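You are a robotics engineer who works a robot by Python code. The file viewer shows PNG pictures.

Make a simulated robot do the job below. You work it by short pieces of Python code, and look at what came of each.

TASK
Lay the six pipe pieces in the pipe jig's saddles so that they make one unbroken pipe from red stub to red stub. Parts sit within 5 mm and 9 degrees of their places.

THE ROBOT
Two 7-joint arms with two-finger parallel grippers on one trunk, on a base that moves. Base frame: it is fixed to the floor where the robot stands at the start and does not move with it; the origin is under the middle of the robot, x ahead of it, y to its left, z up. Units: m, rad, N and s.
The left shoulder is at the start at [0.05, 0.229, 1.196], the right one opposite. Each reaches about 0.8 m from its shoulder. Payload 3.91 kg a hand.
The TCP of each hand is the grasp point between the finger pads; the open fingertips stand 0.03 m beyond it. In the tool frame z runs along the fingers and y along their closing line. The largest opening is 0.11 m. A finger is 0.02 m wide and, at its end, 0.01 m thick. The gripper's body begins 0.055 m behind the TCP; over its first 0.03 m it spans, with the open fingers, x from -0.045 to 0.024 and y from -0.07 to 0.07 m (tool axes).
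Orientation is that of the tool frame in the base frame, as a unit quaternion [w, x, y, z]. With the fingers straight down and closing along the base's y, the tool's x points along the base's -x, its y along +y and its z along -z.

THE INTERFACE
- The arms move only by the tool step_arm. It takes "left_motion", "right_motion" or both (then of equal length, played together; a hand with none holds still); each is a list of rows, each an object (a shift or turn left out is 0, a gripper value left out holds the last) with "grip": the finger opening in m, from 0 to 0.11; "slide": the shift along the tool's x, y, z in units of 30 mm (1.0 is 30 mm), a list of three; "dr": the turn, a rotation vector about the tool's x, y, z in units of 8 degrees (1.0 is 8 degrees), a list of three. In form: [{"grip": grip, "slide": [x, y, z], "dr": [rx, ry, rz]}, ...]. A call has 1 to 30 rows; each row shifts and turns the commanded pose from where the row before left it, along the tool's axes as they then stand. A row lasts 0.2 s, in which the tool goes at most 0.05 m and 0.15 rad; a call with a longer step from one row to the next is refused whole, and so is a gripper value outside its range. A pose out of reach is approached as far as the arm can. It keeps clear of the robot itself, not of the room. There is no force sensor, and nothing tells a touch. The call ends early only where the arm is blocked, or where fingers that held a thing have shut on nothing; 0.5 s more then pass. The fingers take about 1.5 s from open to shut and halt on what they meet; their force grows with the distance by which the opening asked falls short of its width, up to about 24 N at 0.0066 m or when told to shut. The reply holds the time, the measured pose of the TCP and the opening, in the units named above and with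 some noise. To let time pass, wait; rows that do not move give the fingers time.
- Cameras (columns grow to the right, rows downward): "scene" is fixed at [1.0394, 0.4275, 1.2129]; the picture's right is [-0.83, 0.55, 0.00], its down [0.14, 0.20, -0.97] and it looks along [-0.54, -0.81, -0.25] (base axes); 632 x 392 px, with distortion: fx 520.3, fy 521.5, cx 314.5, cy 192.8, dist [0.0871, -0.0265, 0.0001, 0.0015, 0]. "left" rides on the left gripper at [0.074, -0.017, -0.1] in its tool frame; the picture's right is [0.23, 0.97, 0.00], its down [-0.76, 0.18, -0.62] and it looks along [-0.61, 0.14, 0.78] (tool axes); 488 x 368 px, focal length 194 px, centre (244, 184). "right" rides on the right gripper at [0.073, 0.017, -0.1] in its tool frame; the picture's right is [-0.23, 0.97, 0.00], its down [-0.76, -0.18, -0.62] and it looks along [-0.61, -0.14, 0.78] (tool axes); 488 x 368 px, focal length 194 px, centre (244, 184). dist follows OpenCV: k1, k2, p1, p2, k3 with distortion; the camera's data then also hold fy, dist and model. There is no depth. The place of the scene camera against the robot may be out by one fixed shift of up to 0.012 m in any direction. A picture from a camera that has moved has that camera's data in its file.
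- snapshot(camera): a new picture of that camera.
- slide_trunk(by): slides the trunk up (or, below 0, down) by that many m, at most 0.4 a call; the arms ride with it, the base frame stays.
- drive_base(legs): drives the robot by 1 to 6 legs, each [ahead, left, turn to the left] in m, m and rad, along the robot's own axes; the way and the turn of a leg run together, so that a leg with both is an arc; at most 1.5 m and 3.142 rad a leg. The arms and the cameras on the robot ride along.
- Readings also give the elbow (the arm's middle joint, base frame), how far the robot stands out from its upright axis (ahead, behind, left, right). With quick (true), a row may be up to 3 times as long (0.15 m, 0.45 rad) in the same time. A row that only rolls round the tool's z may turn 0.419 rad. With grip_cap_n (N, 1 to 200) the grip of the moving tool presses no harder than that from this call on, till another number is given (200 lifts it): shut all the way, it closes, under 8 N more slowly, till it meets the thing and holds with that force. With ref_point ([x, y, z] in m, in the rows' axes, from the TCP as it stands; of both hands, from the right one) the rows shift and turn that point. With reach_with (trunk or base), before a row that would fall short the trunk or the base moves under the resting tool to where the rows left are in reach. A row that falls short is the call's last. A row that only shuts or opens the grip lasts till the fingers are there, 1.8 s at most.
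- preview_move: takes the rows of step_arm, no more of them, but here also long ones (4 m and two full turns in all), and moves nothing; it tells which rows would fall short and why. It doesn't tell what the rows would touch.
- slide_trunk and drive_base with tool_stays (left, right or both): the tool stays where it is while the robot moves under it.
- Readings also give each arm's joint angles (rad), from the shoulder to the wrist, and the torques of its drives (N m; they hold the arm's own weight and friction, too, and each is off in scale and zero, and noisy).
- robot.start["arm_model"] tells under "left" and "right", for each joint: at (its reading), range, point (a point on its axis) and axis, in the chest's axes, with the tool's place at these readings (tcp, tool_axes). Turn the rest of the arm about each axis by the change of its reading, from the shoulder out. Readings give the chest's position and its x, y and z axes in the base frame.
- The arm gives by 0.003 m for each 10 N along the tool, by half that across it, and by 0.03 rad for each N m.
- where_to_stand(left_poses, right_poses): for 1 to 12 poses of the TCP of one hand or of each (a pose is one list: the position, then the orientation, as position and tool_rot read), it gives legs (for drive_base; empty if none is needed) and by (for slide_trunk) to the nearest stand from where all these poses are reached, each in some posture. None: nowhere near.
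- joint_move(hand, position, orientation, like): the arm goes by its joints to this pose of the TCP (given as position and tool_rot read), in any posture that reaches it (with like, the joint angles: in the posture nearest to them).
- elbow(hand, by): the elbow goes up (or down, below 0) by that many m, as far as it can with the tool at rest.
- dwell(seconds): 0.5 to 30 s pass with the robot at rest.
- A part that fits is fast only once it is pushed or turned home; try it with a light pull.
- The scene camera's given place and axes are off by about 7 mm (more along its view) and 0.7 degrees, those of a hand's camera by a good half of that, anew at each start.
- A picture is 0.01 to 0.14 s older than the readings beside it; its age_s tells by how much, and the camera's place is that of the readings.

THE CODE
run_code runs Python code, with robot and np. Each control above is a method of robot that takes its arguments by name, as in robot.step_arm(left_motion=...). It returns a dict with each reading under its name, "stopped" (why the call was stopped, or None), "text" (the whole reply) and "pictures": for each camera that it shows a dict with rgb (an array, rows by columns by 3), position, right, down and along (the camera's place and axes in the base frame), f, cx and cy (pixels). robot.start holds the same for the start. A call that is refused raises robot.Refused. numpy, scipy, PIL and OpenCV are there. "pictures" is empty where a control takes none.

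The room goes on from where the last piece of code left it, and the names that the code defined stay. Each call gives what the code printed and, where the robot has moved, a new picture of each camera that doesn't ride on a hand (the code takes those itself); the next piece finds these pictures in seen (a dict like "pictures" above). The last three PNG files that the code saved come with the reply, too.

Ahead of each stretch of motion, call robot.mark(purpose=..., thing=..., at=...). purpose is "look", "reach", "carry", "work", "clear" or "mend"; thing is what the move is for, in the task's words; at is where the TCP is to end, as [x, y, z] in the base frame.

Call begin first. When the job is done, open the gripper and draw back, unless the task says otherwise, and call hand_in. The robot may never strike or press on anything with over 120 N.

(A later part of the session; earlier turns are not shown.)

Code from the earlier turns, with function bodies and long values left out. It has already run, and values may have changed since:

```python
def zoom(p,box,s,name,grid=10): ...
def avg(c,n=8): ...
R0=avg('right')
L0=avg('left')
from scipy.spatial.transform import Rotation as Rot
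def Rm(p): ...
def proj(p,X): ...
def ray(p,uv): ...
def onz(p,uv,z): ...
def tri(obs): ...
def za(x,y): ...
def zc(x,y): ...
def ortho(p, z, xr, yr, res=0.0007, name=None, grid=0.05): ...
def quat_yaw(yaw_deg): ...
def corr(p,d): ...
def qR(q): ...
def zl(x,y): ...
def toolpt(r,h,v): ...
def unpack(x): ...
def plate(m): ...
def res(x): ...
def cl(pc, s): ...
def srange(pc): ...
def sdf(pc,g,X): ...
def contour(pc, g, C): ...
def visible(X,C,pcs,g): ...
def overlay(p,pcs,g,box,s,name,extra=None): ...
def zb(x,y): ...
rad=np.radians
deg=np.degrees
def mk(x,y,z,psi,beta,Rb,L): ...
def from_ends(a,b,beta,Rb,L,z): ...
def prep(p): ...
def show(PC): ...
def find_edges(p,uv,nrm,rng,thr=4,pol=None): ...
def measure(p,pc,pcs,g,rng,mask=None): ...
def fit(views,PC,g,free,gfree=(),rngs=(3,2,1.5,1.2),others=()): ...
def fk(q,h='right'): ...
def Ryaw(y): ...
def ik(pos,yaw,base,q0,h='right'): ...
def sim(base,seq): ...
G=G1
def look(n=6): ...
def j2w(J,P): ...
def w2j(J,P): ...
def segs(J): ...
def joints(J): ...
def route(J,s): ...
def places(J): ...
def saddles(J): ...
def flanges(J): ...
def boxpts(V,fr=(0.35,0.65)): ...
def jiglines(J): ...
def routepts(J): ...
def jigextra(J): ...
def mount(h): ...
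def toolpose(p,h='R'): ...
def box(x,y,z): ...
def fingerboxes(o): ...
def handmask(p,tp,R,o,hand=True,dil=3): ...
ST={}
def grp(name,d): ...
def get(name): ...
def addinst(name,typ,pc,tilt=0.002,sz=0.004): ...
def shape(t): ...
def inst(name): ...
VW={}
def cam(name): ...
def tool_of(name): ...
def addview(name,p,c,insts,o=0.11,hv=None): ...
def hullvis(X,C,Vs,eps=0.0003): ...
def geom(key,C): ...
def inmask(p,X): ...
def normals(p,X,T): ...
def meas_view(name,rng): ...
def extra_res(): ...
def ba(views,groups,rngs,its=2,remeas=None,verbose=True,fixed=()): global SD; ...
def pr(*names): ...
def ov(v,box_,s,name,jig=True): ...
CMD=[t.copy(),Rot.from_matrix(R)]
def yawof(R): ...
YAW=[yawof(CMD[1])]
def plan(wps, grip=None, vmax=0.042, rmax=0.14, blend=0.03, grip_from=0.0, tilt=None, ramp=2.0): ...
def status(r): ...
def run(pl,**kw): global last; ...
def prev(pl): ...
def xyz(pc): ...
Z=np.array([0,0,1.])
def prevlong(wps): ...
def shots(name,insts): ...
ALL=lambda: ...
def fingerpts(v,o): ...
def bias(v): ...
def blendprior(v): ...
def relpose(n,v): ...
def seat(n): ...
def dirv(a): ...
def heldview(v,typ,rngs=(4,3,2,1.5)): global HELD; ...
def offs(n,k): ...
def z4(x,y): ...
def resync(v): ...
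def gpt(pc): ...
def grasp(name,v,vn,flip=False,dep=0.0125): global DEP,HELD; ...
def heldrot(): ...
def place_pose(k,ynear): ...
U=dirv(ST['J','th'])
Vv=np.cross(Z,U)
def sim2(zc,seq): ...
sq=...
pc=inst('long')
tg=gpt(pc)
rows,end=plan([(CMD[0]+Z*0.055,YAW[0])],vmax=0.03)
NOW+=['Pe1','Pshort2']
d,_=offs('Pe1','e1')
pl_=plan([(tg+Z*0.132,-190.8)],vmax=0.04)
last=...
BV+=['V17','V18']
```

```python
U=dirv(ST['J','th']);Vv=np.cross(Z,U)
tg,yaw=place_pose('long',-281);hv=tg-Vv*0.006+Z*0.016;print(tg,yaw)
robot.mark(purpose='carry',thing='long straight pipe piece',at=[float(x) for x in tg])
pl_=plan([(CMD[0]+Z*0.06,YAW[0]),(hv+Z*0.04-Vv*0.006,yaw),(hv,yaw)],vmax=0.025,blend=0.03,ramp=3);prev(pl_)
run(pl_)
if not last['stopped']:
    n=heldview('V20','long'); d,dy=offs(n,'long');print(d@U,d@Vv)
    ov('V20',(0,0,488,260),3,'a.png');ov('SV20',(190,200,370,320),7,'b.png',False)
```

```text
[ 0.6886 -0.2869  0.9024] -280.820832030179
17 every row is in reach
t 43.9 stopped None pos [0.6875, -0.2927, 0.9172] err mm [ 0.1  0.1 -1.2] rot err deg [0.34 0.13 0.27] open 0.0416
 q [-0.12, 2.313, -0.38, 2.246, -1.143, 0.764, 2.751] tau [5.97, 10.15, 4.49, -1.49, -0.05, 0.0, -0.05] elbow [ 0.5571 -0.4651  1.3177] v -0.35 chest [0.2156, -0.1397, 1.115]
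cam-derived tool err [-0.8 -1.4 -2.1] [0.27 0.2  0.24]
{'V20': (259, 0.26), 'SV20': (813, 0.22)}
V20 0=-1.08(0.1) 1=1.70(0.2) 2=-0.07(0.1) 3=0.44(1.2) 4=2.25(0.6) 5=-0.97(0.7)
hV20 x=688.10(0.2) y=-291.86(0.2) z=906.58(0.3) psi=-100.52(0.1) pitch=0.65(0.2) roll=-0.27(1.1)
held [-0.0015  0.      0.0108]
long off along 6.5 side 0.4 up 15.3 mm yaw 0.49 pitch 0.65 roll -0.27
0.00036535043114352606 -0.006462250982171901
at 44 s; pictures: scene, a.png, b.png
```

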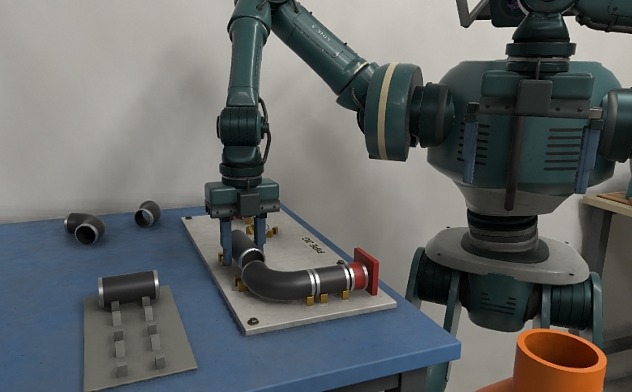

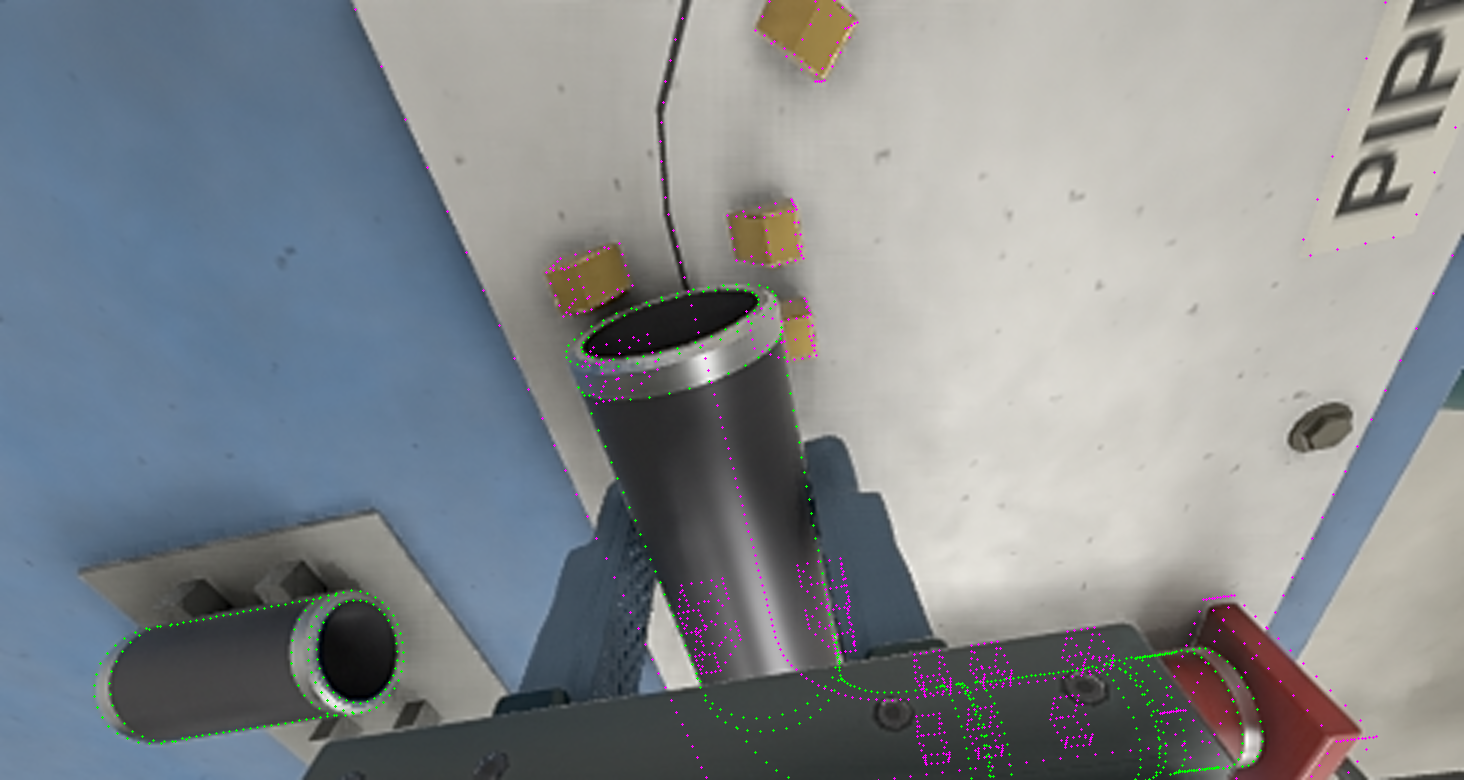

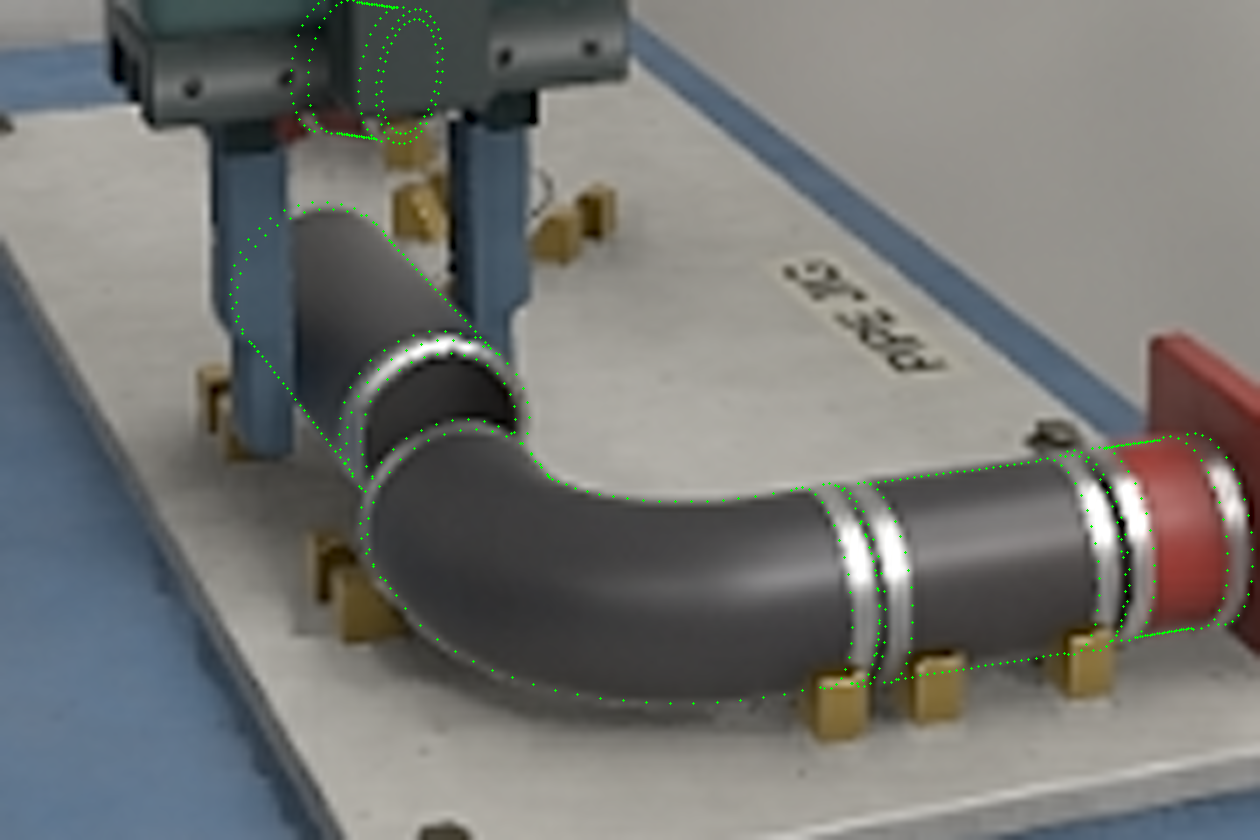

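```python
for v in ['V5','V6','V7','V8','V9','V11','V12','V13','V14','V15','V16','V17','V18','V19','V20']: b,br=bias(v);print(v,(b*1000).round(1),deg(br).round(2))
BM=np.array([0.0008,0,0.0005])
b,br=bias('V20'); adj=(b-BM)*0.6
run(plan([(CMD[0]-d+adj-Vv*0.002+Z*0.003,YAW[0]-dy),(CMD[0]-d+adj+Vv*0.0006+Z*0.0003,YAW[0]-dy)],vmax=0.007,blend=0.002))
n=heldview('V21','long'); d,dy=offs(n,'long');print(d@U,d@Vv)
ov('V21',(90,20,400,250),4,'a.png');ov('SV21',(190,200,370,320),7,'b.png',False)
```

```text
V5 [0.6 0.  1.8] [-0.01  0.3   0.16]
V6 [-0.8  0.7  2.3] [-0.15  0.29  0.12]
V7 [ 0.  -0.5 -0.4] [-0.02  0.32  0.21]
V8 [ 0.5 -1.3  0.8] [-0.02  0.08  0.12]
V9 [ 1.6 -0.7  0.8] [0.02 0.04 0.14]
V11 [-0.3 -1.1  0.4] [ 0.03 -0.12  0.17]
V12 [ 1.8  1.6 -0.4] [ 0.28  0.06 -0.16]
V13 [1.5 1.3 1.4] [0.22 0.03 0.19]
V14 [ 0.7  1.5 -0.7] [-0.07  0.05  0.09]
V15 [ 1.8 -0.3  2.2] [0.15 0.15 0.12]
V16 [ 1.7 -0.4  2.6] [-0.23 -0.18  0.26]
V17 [1.9 1.4 1.6] [0.11 0.27 0.22]
V18 [ 0.5  0.6 -0.3] [ 0.03 -0.12  0.07]
V19 [ 1.9 -0.  -1.1] [-0.08 -0.24  0.18]
V20 [ 0.5 -0.6 -1. ] [0.28 0.27 0.37]
t 45.2 stopped None pos [0.6903, -0.2881, 0.9027] err mm [ 2.1 -1.9  0.2] rot err deg [0.18 0.15 0.19] open 0.0416
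 q [-0.202, 2.306, -0.344, 2.234, -1.178, 0.726, 2.803] tau [5.82, 10.58, 4.56, -1.87, -0.24, -0.33, -0.05] elbow [ 0.5718 -0.4524  1.3126] v -0.34 chest [0.2151, -0.1396, 1.115]
cam-derived tool err [ 1.1 -2.1  0.1] [0.25 0.21 0.17]
{'V21': (248, 0.3), 'SV21': (786, 0.24)}
V21 0=-0.54(0.1) 1=0.52(0.2) 2=-0.17(0.1) 3=1.00(1.2) 4=1.97(0.6) 5=0.01(0.8)
hV21 x=690.04(0.2) y=-286.67(0.2) z=892.10(0.3) psi=-101.30(0.2) pitch=0.52(0.2) roll=-0.21(1.1)
held [-0.0015 -0.0002  0.0109]
long off along 1.0 side 1.3 up 0.8 mm yaw -0.30 pitch 0.52 roll -0.21
0.001286576088461332 -0.0010040945473767382
at 45 s; pictures: scene, a.png, b.png
```

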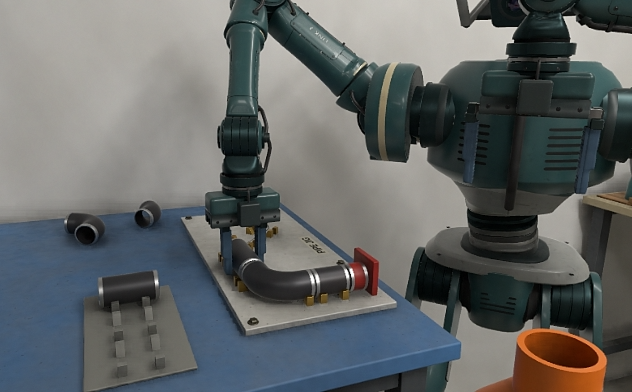

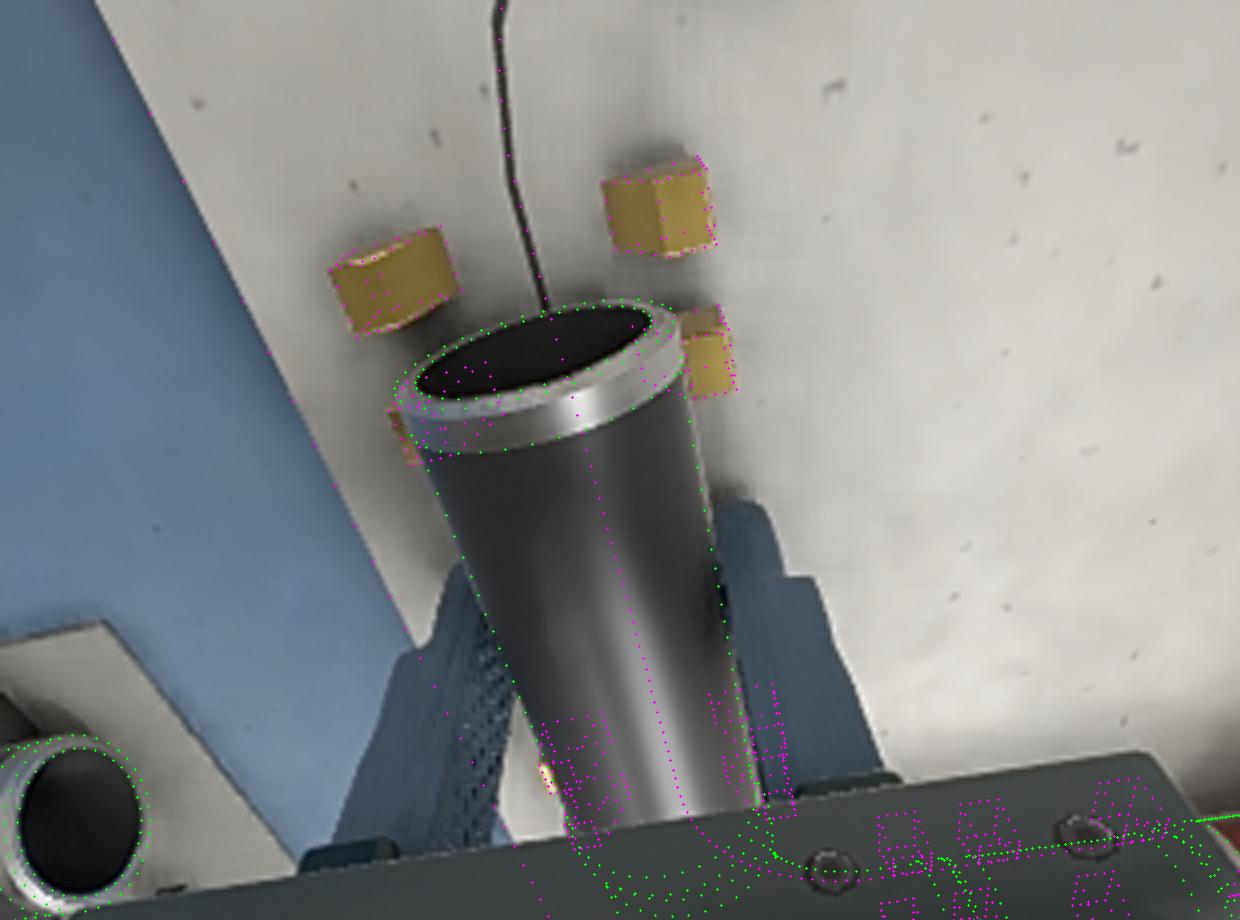

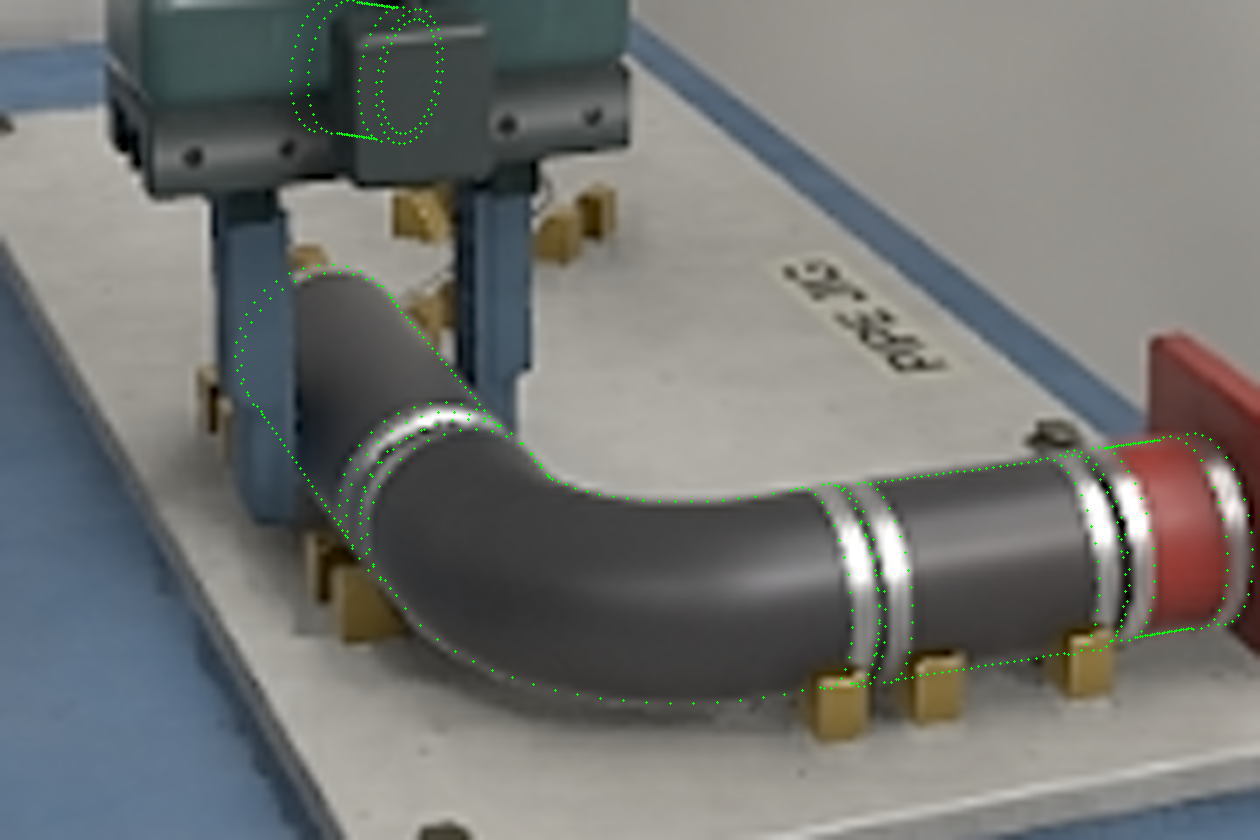

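```python
zoom(R0,(150,0,220,100),10,'a.png',10);zoom(L0,(70,0,140,110),9,'b.png',10)
print('R0 wall',onz(cam('R0'),[(171.5,0),(180,42),(188,83)],0)@Vv,'L0',onz(cam('L0'),[(100,0),(100,20),(100.5,90)],0)@Vv)
print('table right edge',onz(cam('R0'),[(112.8,140.8),(138,193)],0.8603)@Vv,onz(cam('S0'),[za(640,117),za(0,173),(0,224)],0.8603)@Vv)
t,R=tool_of('V2');c=cam('SV2')
for uv in [(50+635/4,130+178/4),(50+582/4,130+236/4),(50+578/4,130+132/4)]:
    dd=R.T@ray(c,uv)[0];o=R.T@(c['position']-t);print([(o+dd*(y-o[1])/dd[1]).round(3) for y in(0.0,0.02,0.04)])
print('e45 v',xyz(inst('e45'))@Vv)
zoom(VW['SV13'],(55,120,175,240),8,'c.png',10)
```

```text
R0 wall [-0.6114 -0.6093 -0.6085] L0 [-0.6155 -0.6159 -0.6151]
table right edge [-0.5964 -0.5974] [-0.5961 -0.5959 -0.59  ]
[array([ 0.102,  0.   , -0.11 ]), array([ 0.098,  0.02 , -0.114]), array([ 0.094,  0.04 , -0.119])]
[array([ 0.084,  0.   , -0.092]), array([ 0.08 ,  0.02 , -0.097]), array([ 0.077,  0.04 , -0.102])]
[array([ 0.084,  0.   , -0.126]), array([ 0.081,  0.02 , -0.13 ]), array([ 0.077,  0.04 , -0.135])]
e45 v -0.49822781939415584
at 45 s; pictures: a.png, b.png, c.png
```

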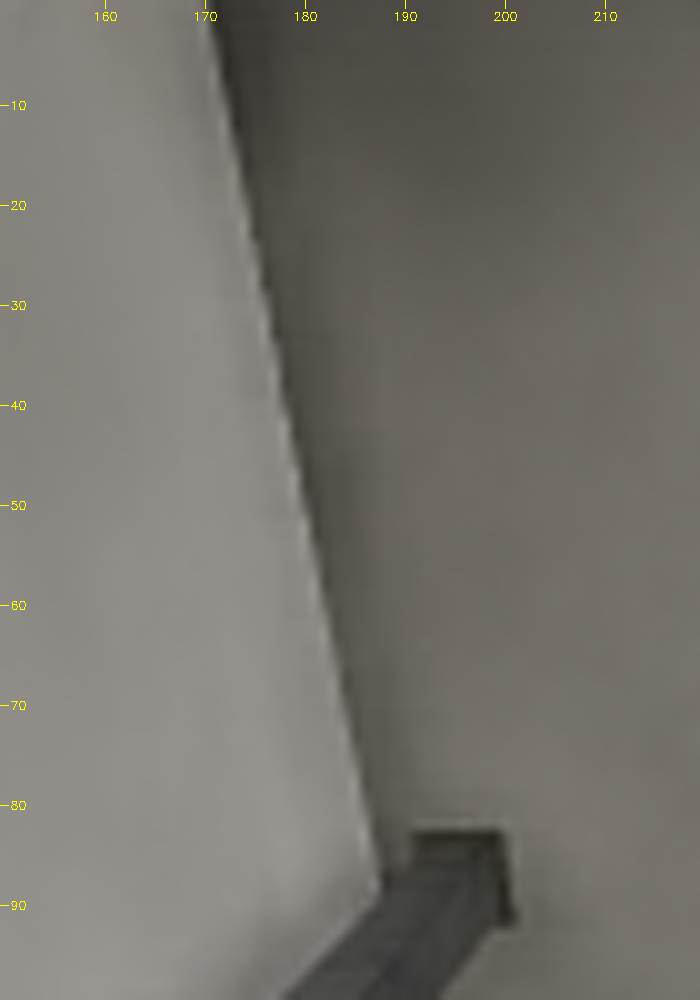

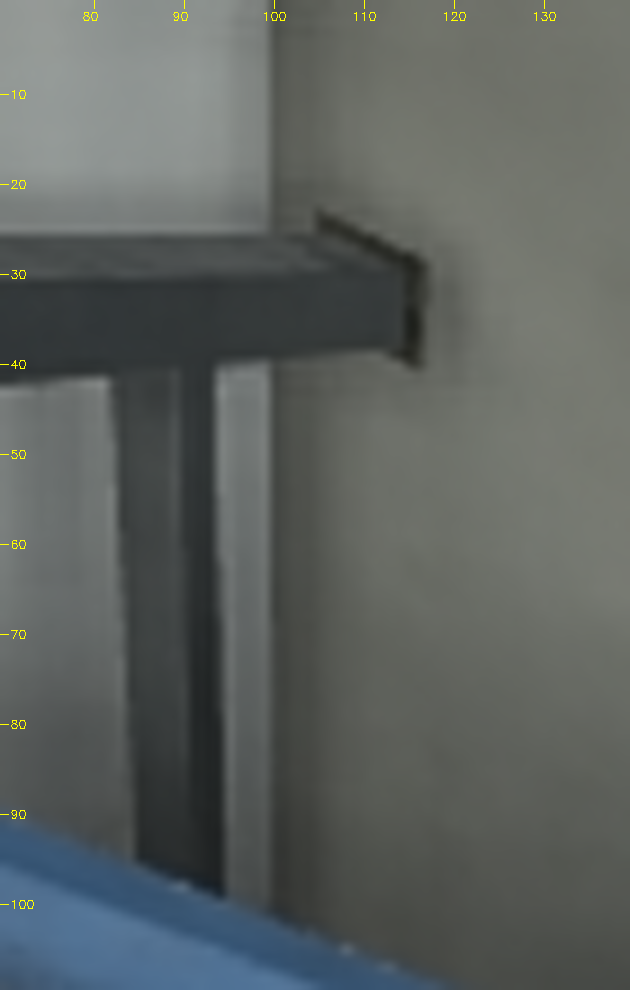

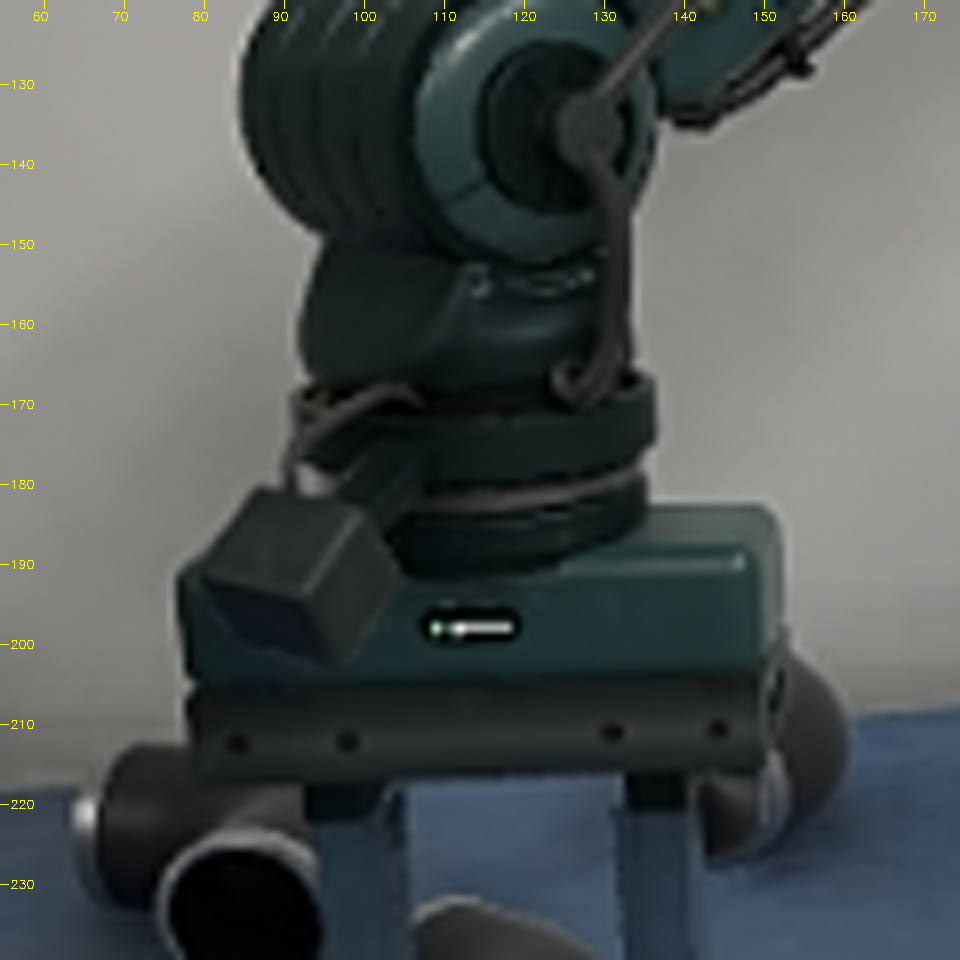

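```python
def plan(wps,grip=None,vmax=0.042,rmax=0.135,blend=0.03,grip_from=0.0,tilt=0.0,ramp=2.0):
    Pn=np.array([np.r_[CMD[0],rad(YAW[0])]]+[np.r_[p,rad(y)] for p,y in wps])
    D=[Pn[0]]
    for i in range(1,len(Pn)-1):
        a,b,c=Pn[i-1:i+2]; fa=min(0.5,blend/np.linalg.norm((a-b)[:3])); fc=min(0.5,blend/np.linalg.norm((c-b)[:3]))
        for s in np.linspace(0,1,12): D.append((1-s)**2*(b+(a-b)*fa)+2*s*(1-s)*b+s*s*(b+(c-b)*fc))
    D=np.array(D+[Pn[-1]]); d=np.diff(D,axis=0)
    c=np.r_[0,np.cumsum(np.maximum(np.linalg.norm(d[:,:3],axis=1)/vmax,abs(d[:,3])/rmax)+1e-9)]
    n=1
    while True:
        k=np.arange(n)+0.5; v=np.minimum(1,np.minimum(k,n-k)/ramp+0.1)
        if v.sum()>=c[-1]: break
        n+=1
    s=np.cumsum(v)/v.sum(); Q=np.stack([np.interp(s*c[-1],c,D[:,j]) for j in range(4)],1)
    t0=(Ryaw(YAW[0]).inv()*CMD[1]).as_rotvec(); t1=np.array([rad(tilt),0,0])
    p,R=CMD; rows=[]
    for q,f in zip(Q,s):
        R2=Ryaw(deg(q[3]))*Rot.from_rotvec(t0+(t1-t0)*f)
        row=dict(slide=[float(x) for x in R.inv().apply(q[:3]-p)/0.03],dr=[float(x) for x in (R.inv()*R2).as_rotvec()/rad(8)])
        if grip is not None and f>=grip_from: row['grip']=grip
        rows.append(row); p,R=q[:3],R2
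    return rows,(p,R,deg(Q[-1,3]))
def Rt(y,tilt): return Ryaw(y)*Rot.from_rotvec([rad(tilt),0,0])
robot.mark(purpose='clear',thing='long straight pipe piece',at=[float(x) for x in CMD[0]+Z*0.06])
rows,end=plan([(CMD[0]+Z*0.06,YAW[0])],vmax=0.03)
run(([dict(grip=0.055)]+rows,end))
addinst('Plong','long',inst('hV21'),tilt=0.01);NOW+=['Plong']
shots('V22',NOW);blendprior('V22');ba(['V22','SV22'],['V22','Plong'],(3,2,1.5));offs('Plong','long')
pc=inst('e45');y=deg(pc['psi'])-180;tz=Rt(y,10).apply([0,0,1]);DEP=0;tg=gpt(pc)-tz*0.0175;print(tg,y,tz)
robot.mark(purpose='reach',thing='45 degree elbow pipe piece',at=[float(x) for x in tg])
pl_=plan([(tg-tz*0.068,y),(tg-tz*0.048,y)],vmax=0.035,tilt=10,ramp=3);prev(pl_)
run(pl_)
shots('V23',NOW);blendprior('V23');ba(['V23','SV23'],['V23'],(4,3,2,1.5));pr('V23');print(bias('V23'))
ov('V23',(0,0,488,260),3,'a.png');ov('SV23',(100,110,260,250),7,'b.png',False)
```

```text
t 46.8 stopped None pos [0.6911, -0.2871, 0.9616] err mm [ 2.9 -0.9 -0.9] rot err deg [0.18 0.15 0.19] open 0.0558
 q [-0.002, 2.351, -0.346, 2.225, -1.012, 0.899, 2.688] tau [4.42, 9.83, 4.12, -1.7, 0.01, 0.13, -0.1] elbow [ 0.5342 -0.4743  1.3313] v -0.36 chest [0.2154, -0.1396, 1.1149]
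cam-derived tool err [ 2.1 -0.6 -0.4] [0.24 0.2  0.18]
{'V22': (471, 0.24), 'SV22': (1007, 0.21)}
long off along 0.5 side 0.8 up 0.2 mm yaw 0.01 pitch -0.06 roll -0.21
[ 0.7273 -0.6485  0.8985] -296.1561531294151 [ 0.1559 -0.0765 -0.9848]
14 every row is in reach
t 50.0 stopped None pos [0.7208, -0.6448, 0.9419] err mm [ 1.  -0.  -3.8] rot err deg [0.2  0.3  0.32] open 0.0558
 q [0.672, 2.293, -1.401, 1.613, -1.019, 0.89, 1.873] tau [-1.59, 13.39, 5.23, -1.74, -0.19, -0.23, 0.01] elbow [ 0.4335 -0.566   1.2713] v -0.47 chest [0.2154, -0.1396, 1.1152]
cam-derived tool err [ 1.1  1.4 -3.4] [0.13 0.28 0.26]
{'V23': (240, 0.26), 'SV23': (1088, 0.2)}
V23 0=-1.66(0.2) 1=-0.64(0.2) 2=-0.39(0.2) 3=0.48(1.0) 4=-0.34(0.7) 5=0.58(0.6)
(array([ 0.0019, -0.0003, -0.0033]), array([0.0021, 0.0051, 0.0039]))
at 50 s; pictures: scene, a.png, b.png
```

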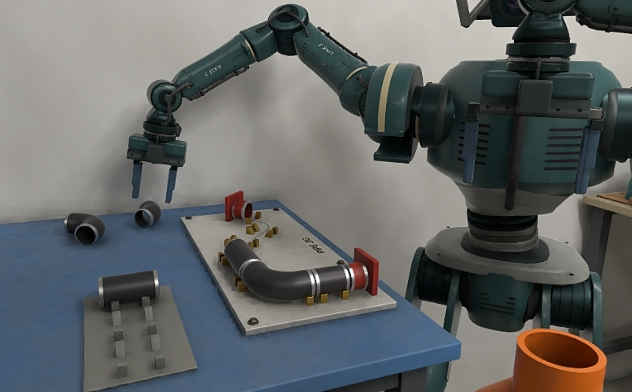

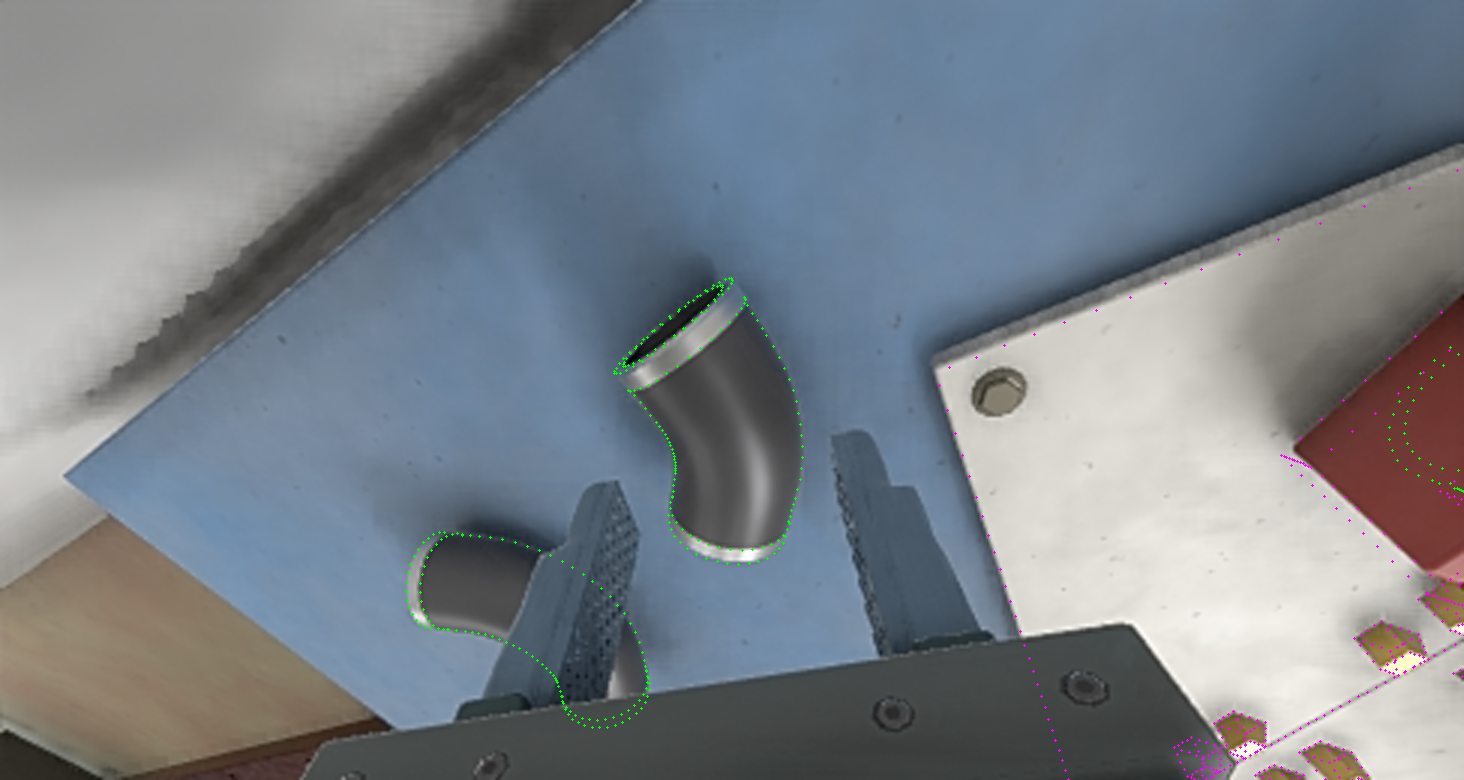

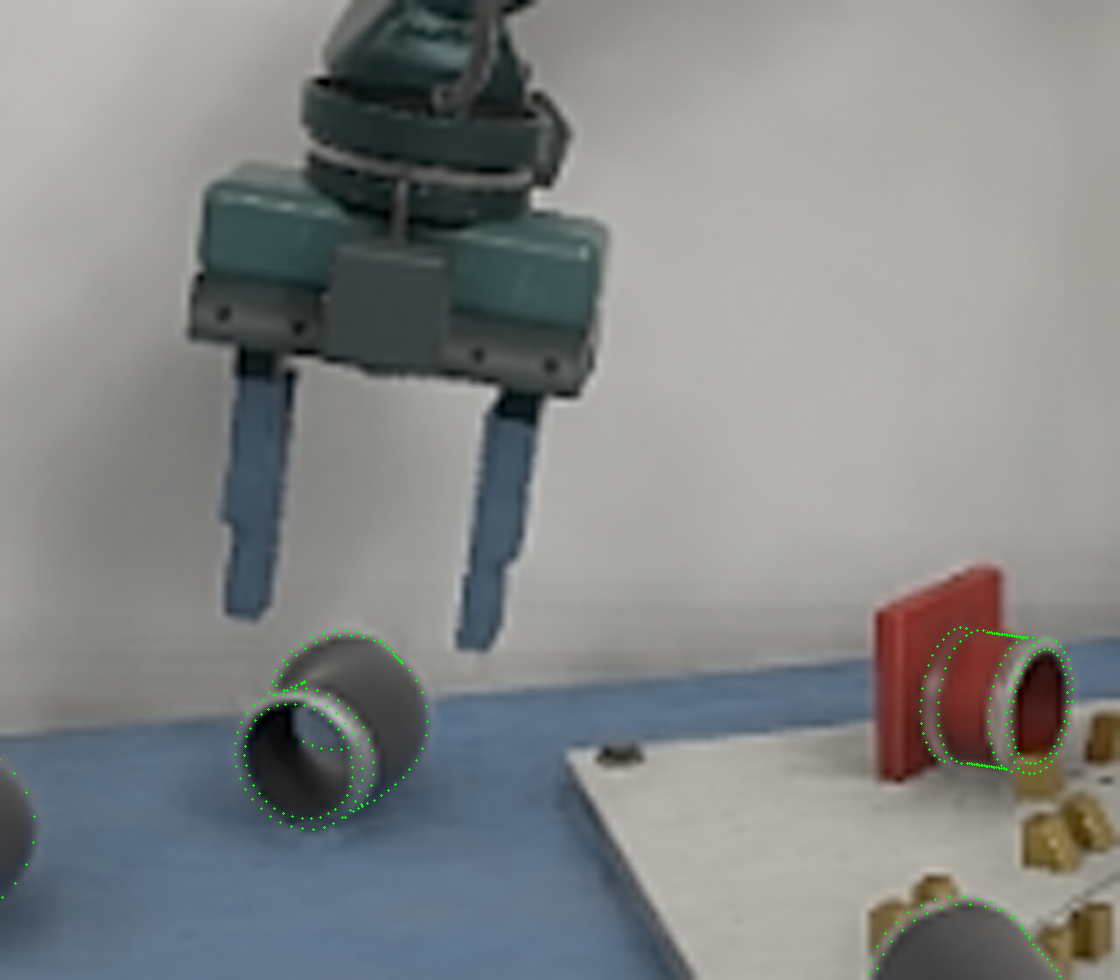

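```python
BV+=['V20','V22','V23'];ba(BV,ALL(),(3,2,1.5),remeas=['V20','V22','V23'],its=1,verbose=False);pr('R','J','SH','e45','e1','e2')
U=dirv(ST['J','th']);Vv=np.cross(Z,U)
b,br=bias('V23');print(b)
overlay(cam('SV23'),[],G,(120,160,190,230),12,'c.png',fingerpts('V23',0.0555))
pc=inst('e45');y=deg(pc['psi'])-180;tz=Rt(y,10).apply([0,0,1]);DEP=0;tg=gpt(pc)-tz*0.0175
BM=np.array([0.0012,-0.0002,0.0]);be=BM+0.6*(b-BM)
rows,end=plan([(tg-be,y-0.2)],vmax=0.018,tilt=10)
run((rows+[dict(slide=[0,0,0]),dict(grip=0.0)],end))
NOW.remove('e45')
R=Rt(y,10).as_matrix(); HELD=(R.T@(xyz(pc)-tg),R.T@Rot.from_euler('z',pc['psi']).as_matrix())
n=heldview('V24','e45');print(heldrot())
ov('V24',(90,20,400,250),4,'a.png');ov('SV24',(110,160,200,240),10,'b.png',False)
```

```text
R 0=0.69(0.2) 1=-3.40(0.4) 2=-9.68(0.5) 3=8.04(0.8) 4=-1.08(0.6) 5=-0.69(0.7) f=-0.19(0.1) cx=-0.67(0.1) cy=-0.44(0.2)
J x=546.49(0.3) y=-74.13(0.3) z=870.09(0.6) th=-11.04(0.0) D=229.04(0.2) W=519.48(0.4) T=8.00(3.0) us=57.27(0.2) vs=-60.44(0.1) Ls=56.45(0.2) Ll=106.61(0.1) Lm=81.52(0.1) Le=16.36(0.2) L45=17.64(0.1) Rb=50.01(0.2) h=21.09(0.1) sa=10.79(0.0) sw=4.75(0.0) y1=13.08(0.1) y2=27.73(0.1) y3=20.84(0.1) sh=13.87(0.1) stl=15.72(0.1) sg=0.92(0.1) lu0=12.58(0.2) lu1=36.01(0.2) lv0=210.45(0.4) lv1=310.68(0.6) tu=-28.40(3.0) tv=109.00(3.0)
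SH short=27.30(0.1) long=52.33(0.1) med=39.85(0.1) e90=18.43(0.3) e45=18.08(0.2) Rb=46.74(0.3)
e45 x=728.79(0.3) y=-648.95(0.4) z=881.01(0.6) psi=-116.56(0.1) pitch=0.06(0.1) roll=0.04(0.1)
e1 x=839.44(0.3) y=-452.17(0.3) z=880.73(0.6) psi=-113.79(0.1) pitch=0.08(0.1) roll=0.06(0.1)
e2 x=850.52(0.4) y=-623.63(0.4) z=880.86(0.6) psi=-83.13(0.1) pitch=0.13(0.1) roll=0.06(0.1)
[ 0.0015  0.0005 -0.0036]
t 52.2 stopped None pos [0.7277, -0.6485, 0.8993] err mm [ 2.1 -0.2 -1.1] rot err deg [0.15 0.22 0.34] open 0.0448
 q [0.665, 2.204, -1.478, 1.576, -1.033, 0.792, 1.885] tau [-0.72, 13.78, 5.11, -2.03, -0.12, -0.16, -0.03] elbow [ 0.4561 -0.5738  1.2514] v -0.48 chest [0.2154, -0.1396, 1.1152]
cam-derived tool err [ 2.  -0.  -1.8] [0.05 0.33 0.45]
{'V24': (161, 0.21), 'SV24': (1059, 0.22)}
V24 0=0.10(0.2) 1=-0.45(0.2) 2=-0.07(0.2) 3=0.32(1.2) 4=-1.06(0.9) 5=0.75(0.8)
hV24 x=729.31(0.2) y=-649.32(0.2) z=880.69(0.3) psi=-116.37(0.2) pitch=-0.06(0.3) roll=-0.14(0.9)
held [-0.0003  0.001   0.0177]
[-179.992     0.0584   -9.833 ]
at 52 s; pictures: scene, c.png, a.png, b.png
```

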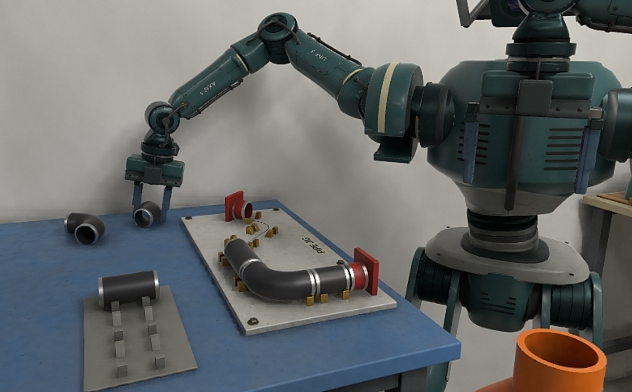

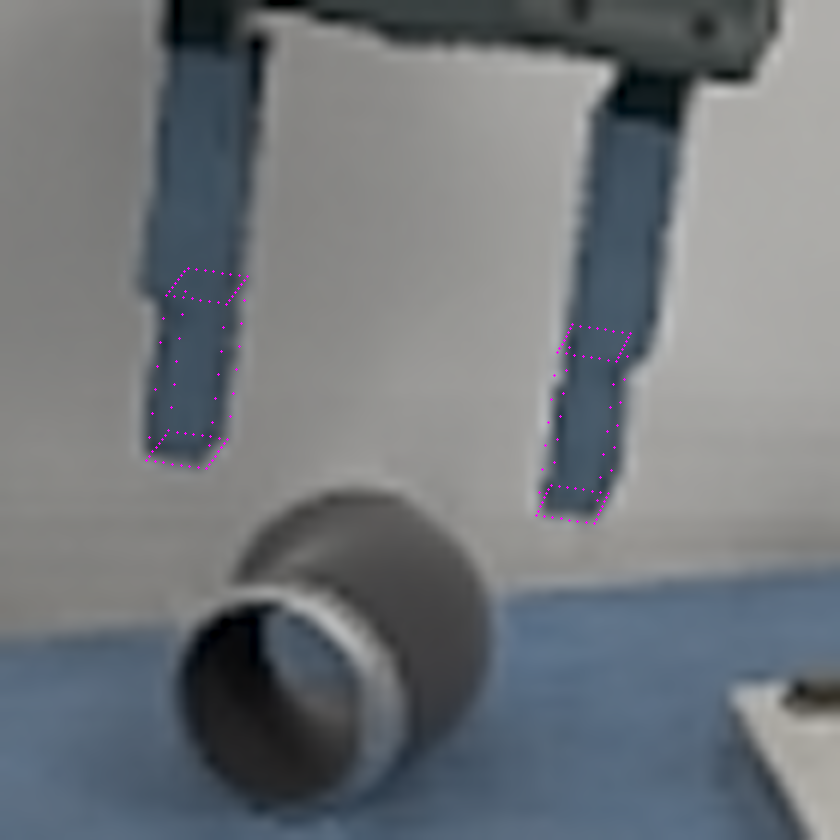

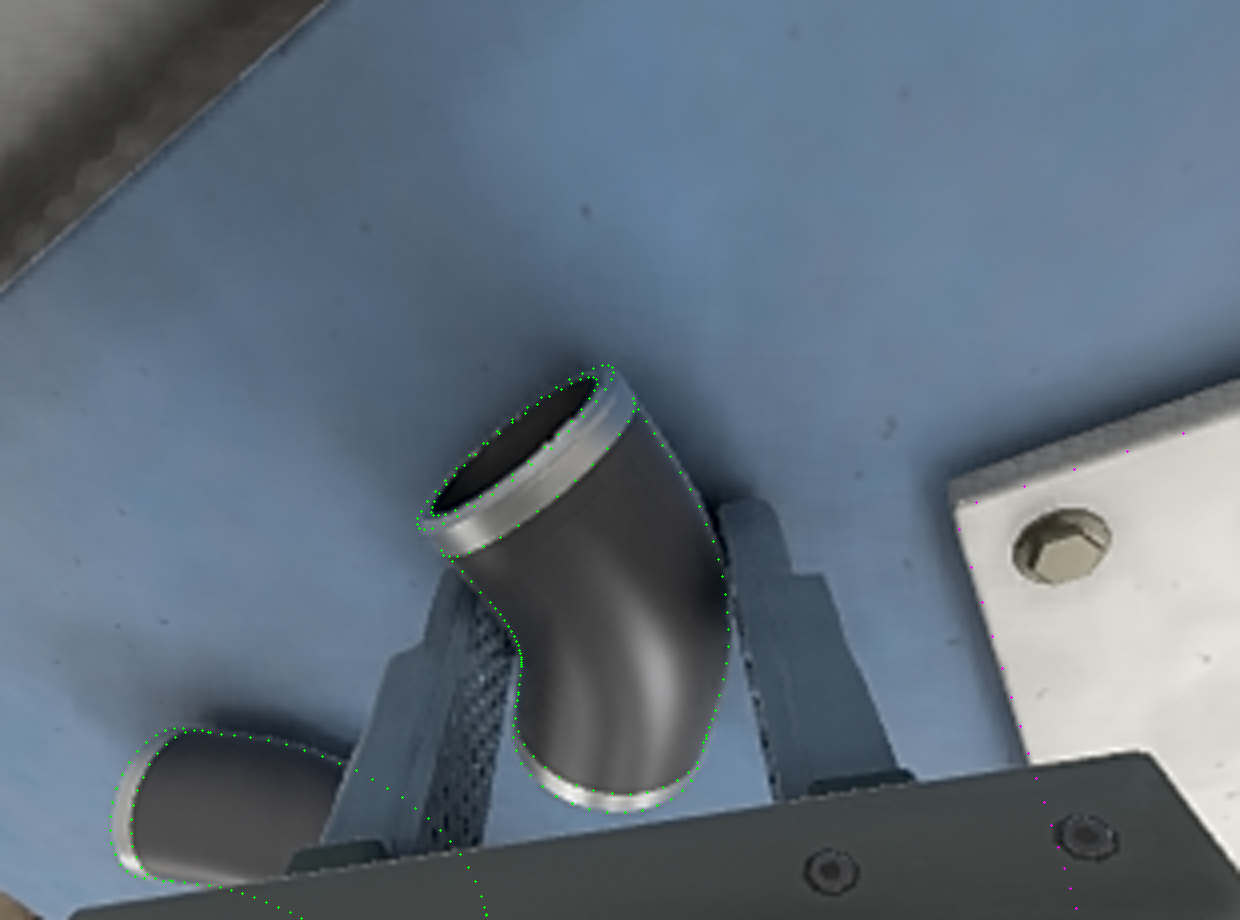

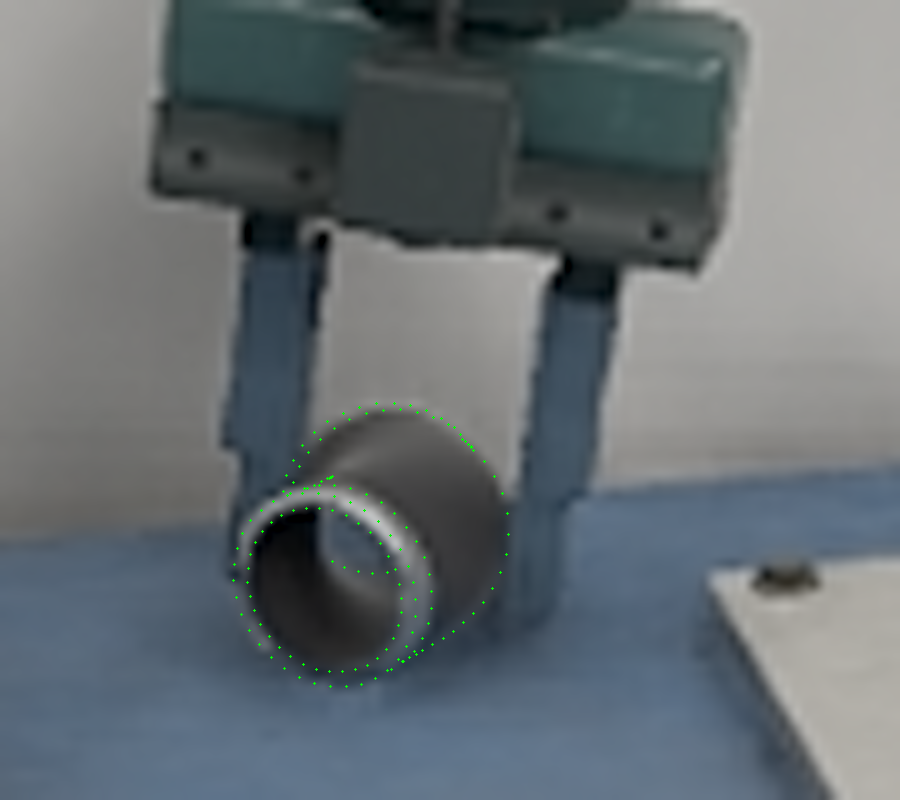

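```python
s=seat('e45');yaw=-123.5;yaw=yaw+(deg(s['psi'])-heldrot()[0]-yaw+180)%360-180;tg=xyz(s)-Rt(yaw,10).apply(HELD[0]);print(tg,yaw)
robot.mark(purpose='carry',thing='45 degree elbow pipe piece',at=[float(x) for x in tg])
run(plan([(CMD[0]+Z*0.025+Vv*0.004,YAW[0])],vmax=0.012,tilt=10))
n=heldview('V25','e45');print(heldrot())
print(np.abs(VW['V25']['rgb'][115:220,195:270]-VW['V24']['rgb'][115:220,195:270]).mean())
ov('V25',(90,20,400,250),4,'a.png')
hv=tg-Vv*0.005+Z*0.016
pl_=plan([(CMD[0]+Z*0.028+Vv*0.025,YAW[0]+8),(hv+Z*0.025-Vv*0.022,yaw),(hv,yaw)],vmax=0.022,blend=0.02,ramp=3,tilt=10);prev(pl_)
```

```text
[ 0.6699 -0.3741  0.9088] -123.55064143465563
t 53.4 stopped None pos [0.7287, -0.6428, 0.9231] err mm [ 2.3  1.5 -2.3] rot err deg [0.03 0.41 0.33] open 0.0448
 q [0.665, 2.248, -1.419, 1.599, -1.04, 0.855, 1.904] tau [-0.41, 15.2, 5.71, -2.37, 0.01, -0.13, -0.12] elbow [ 0.4461 -0.5707  1.2604] v -0.48 chest [0.2155, -0.1397, 1.115]
cam-derived tool err [ 2.8  0.9 -3.3] [-0.02  0.3   0.32]
{'V25': (209, 0.18), 'SV25': (1058, 0.22)}
V25 0=0.86(0.2) 1=0.75(0.2) 2=-0.57(0.2) 3=-0.47(1.1) 4=0.70(0.7) 5=0.48(0.5)
hV25 x=730.21(0.2) y=-643.30(0.2) z=905.41(0.3) psi=-116.60(0.2) pitch=0.16(0.3) roll=0.25(0.9)
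held [-0.0001  0.0011  0.0176]
[179.7851   0.2376  -9.4514]
5.2960496
27 every row is in reach
at 53 s; pictures: scene, a.png
```

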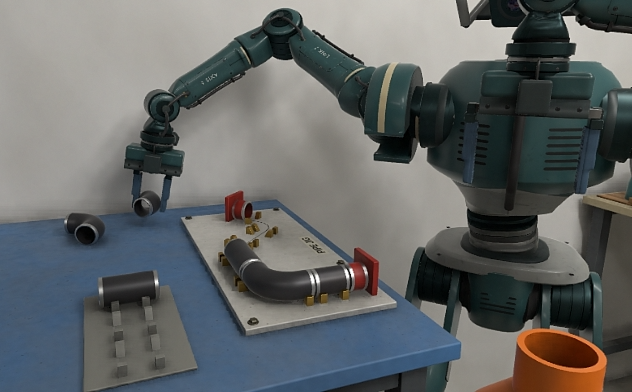

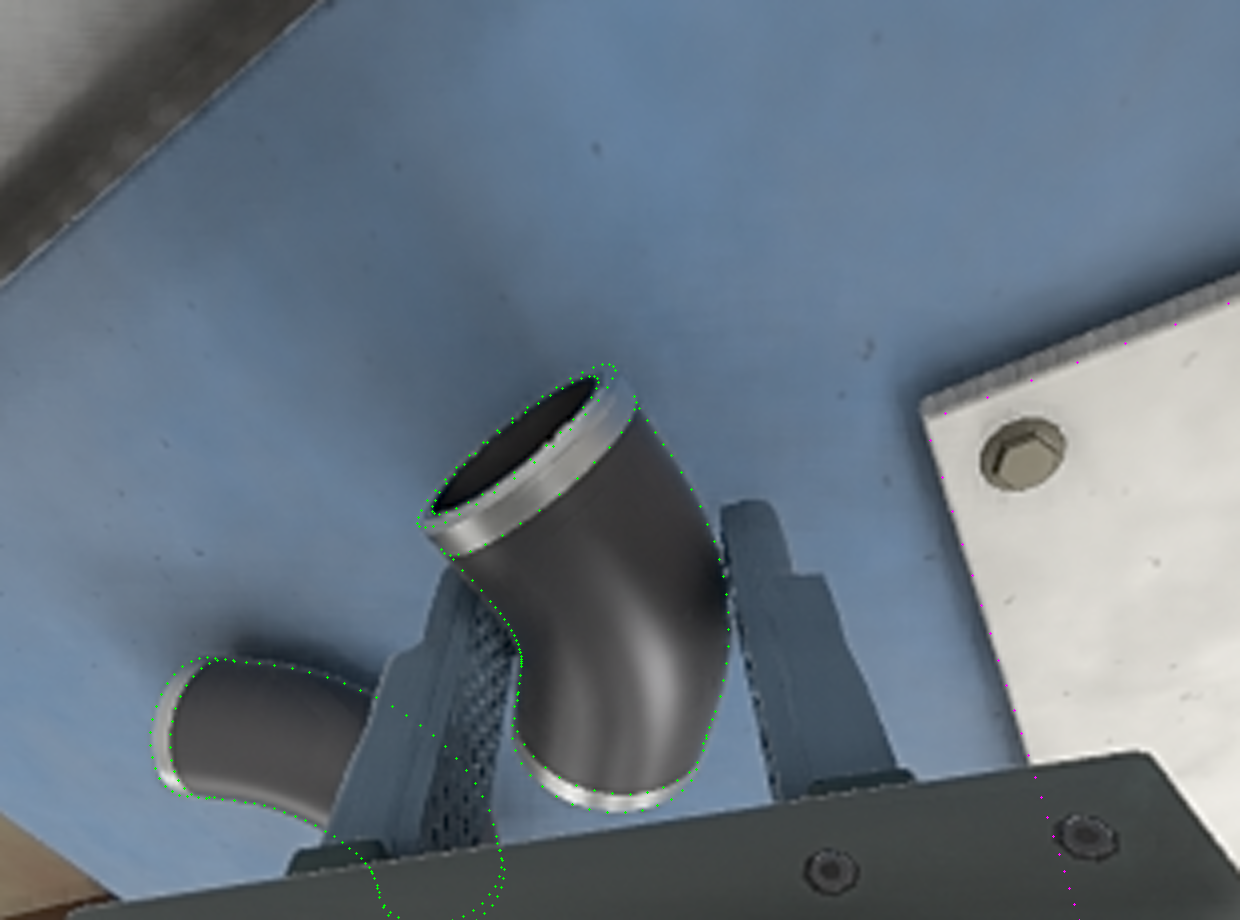

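```python
run(pl_)
if not last['stopped']:
    n=heldview('V26','e45'); d,dy=offs(n,'e45');print(d@U,d@Vv,heldrot(),bias('V26'))
    ov('V26',(0,0,488,260),3,'a.png');ov('SV26',(190,190,330,300),8,'b.png',False)
```

```text
t 59.2 stopped None pos [0.6705, -0.3779, 0.9227] err mm [ 1.5  1.1 -2.1] rot err deg [-0.14  0.3  -0.1 ] open 0.0448
 q [0.991, 2.005, -1.199, 2.15, -1.285, 1.349, -0.237] tau [2.53, 7.86, 6.52, -0.14, 0.3, 0.06, -0.08] elbow [ 0.4794 -0.5905  1.1874] v -0.49 chest [0.2155, -0.1397, 1.1153]
cam-derived tool err [ 0.8  0.  -1.8] [-0.06  0.13 -0.12]
{'V26': (209, 0.25), 'SV26': (871, 0.25)}
V26 0=0.17(0.2) 1=-1.47(0.2) 2=-0.06(0.2) 3=-1.20(1.2) 4=-2.49(1.0) 5=-0.79(1.1)
hV26 x=668.47(0.2) y=-377.11(0.1) z=904.86(0.3) psi=56.11(0.2) pitch=0.29(0.4) roll=0.23(1.0)
held [-0.0002  0.001   0.0174]
e45 off along -3.0 side -2.5 up 13.7 mm yaw -0.35 pitch 0.29 roll 0.23
0.0012094617214081919 -0.0037084337700659807 [179.8101   0.092   -9.9916] (array([ 0.0014,  0.001 , -0.0026]), array([-0.0002,  0.0049, -0.003 ]))
at 59 s; pictures: scene, a.png, b.png
```

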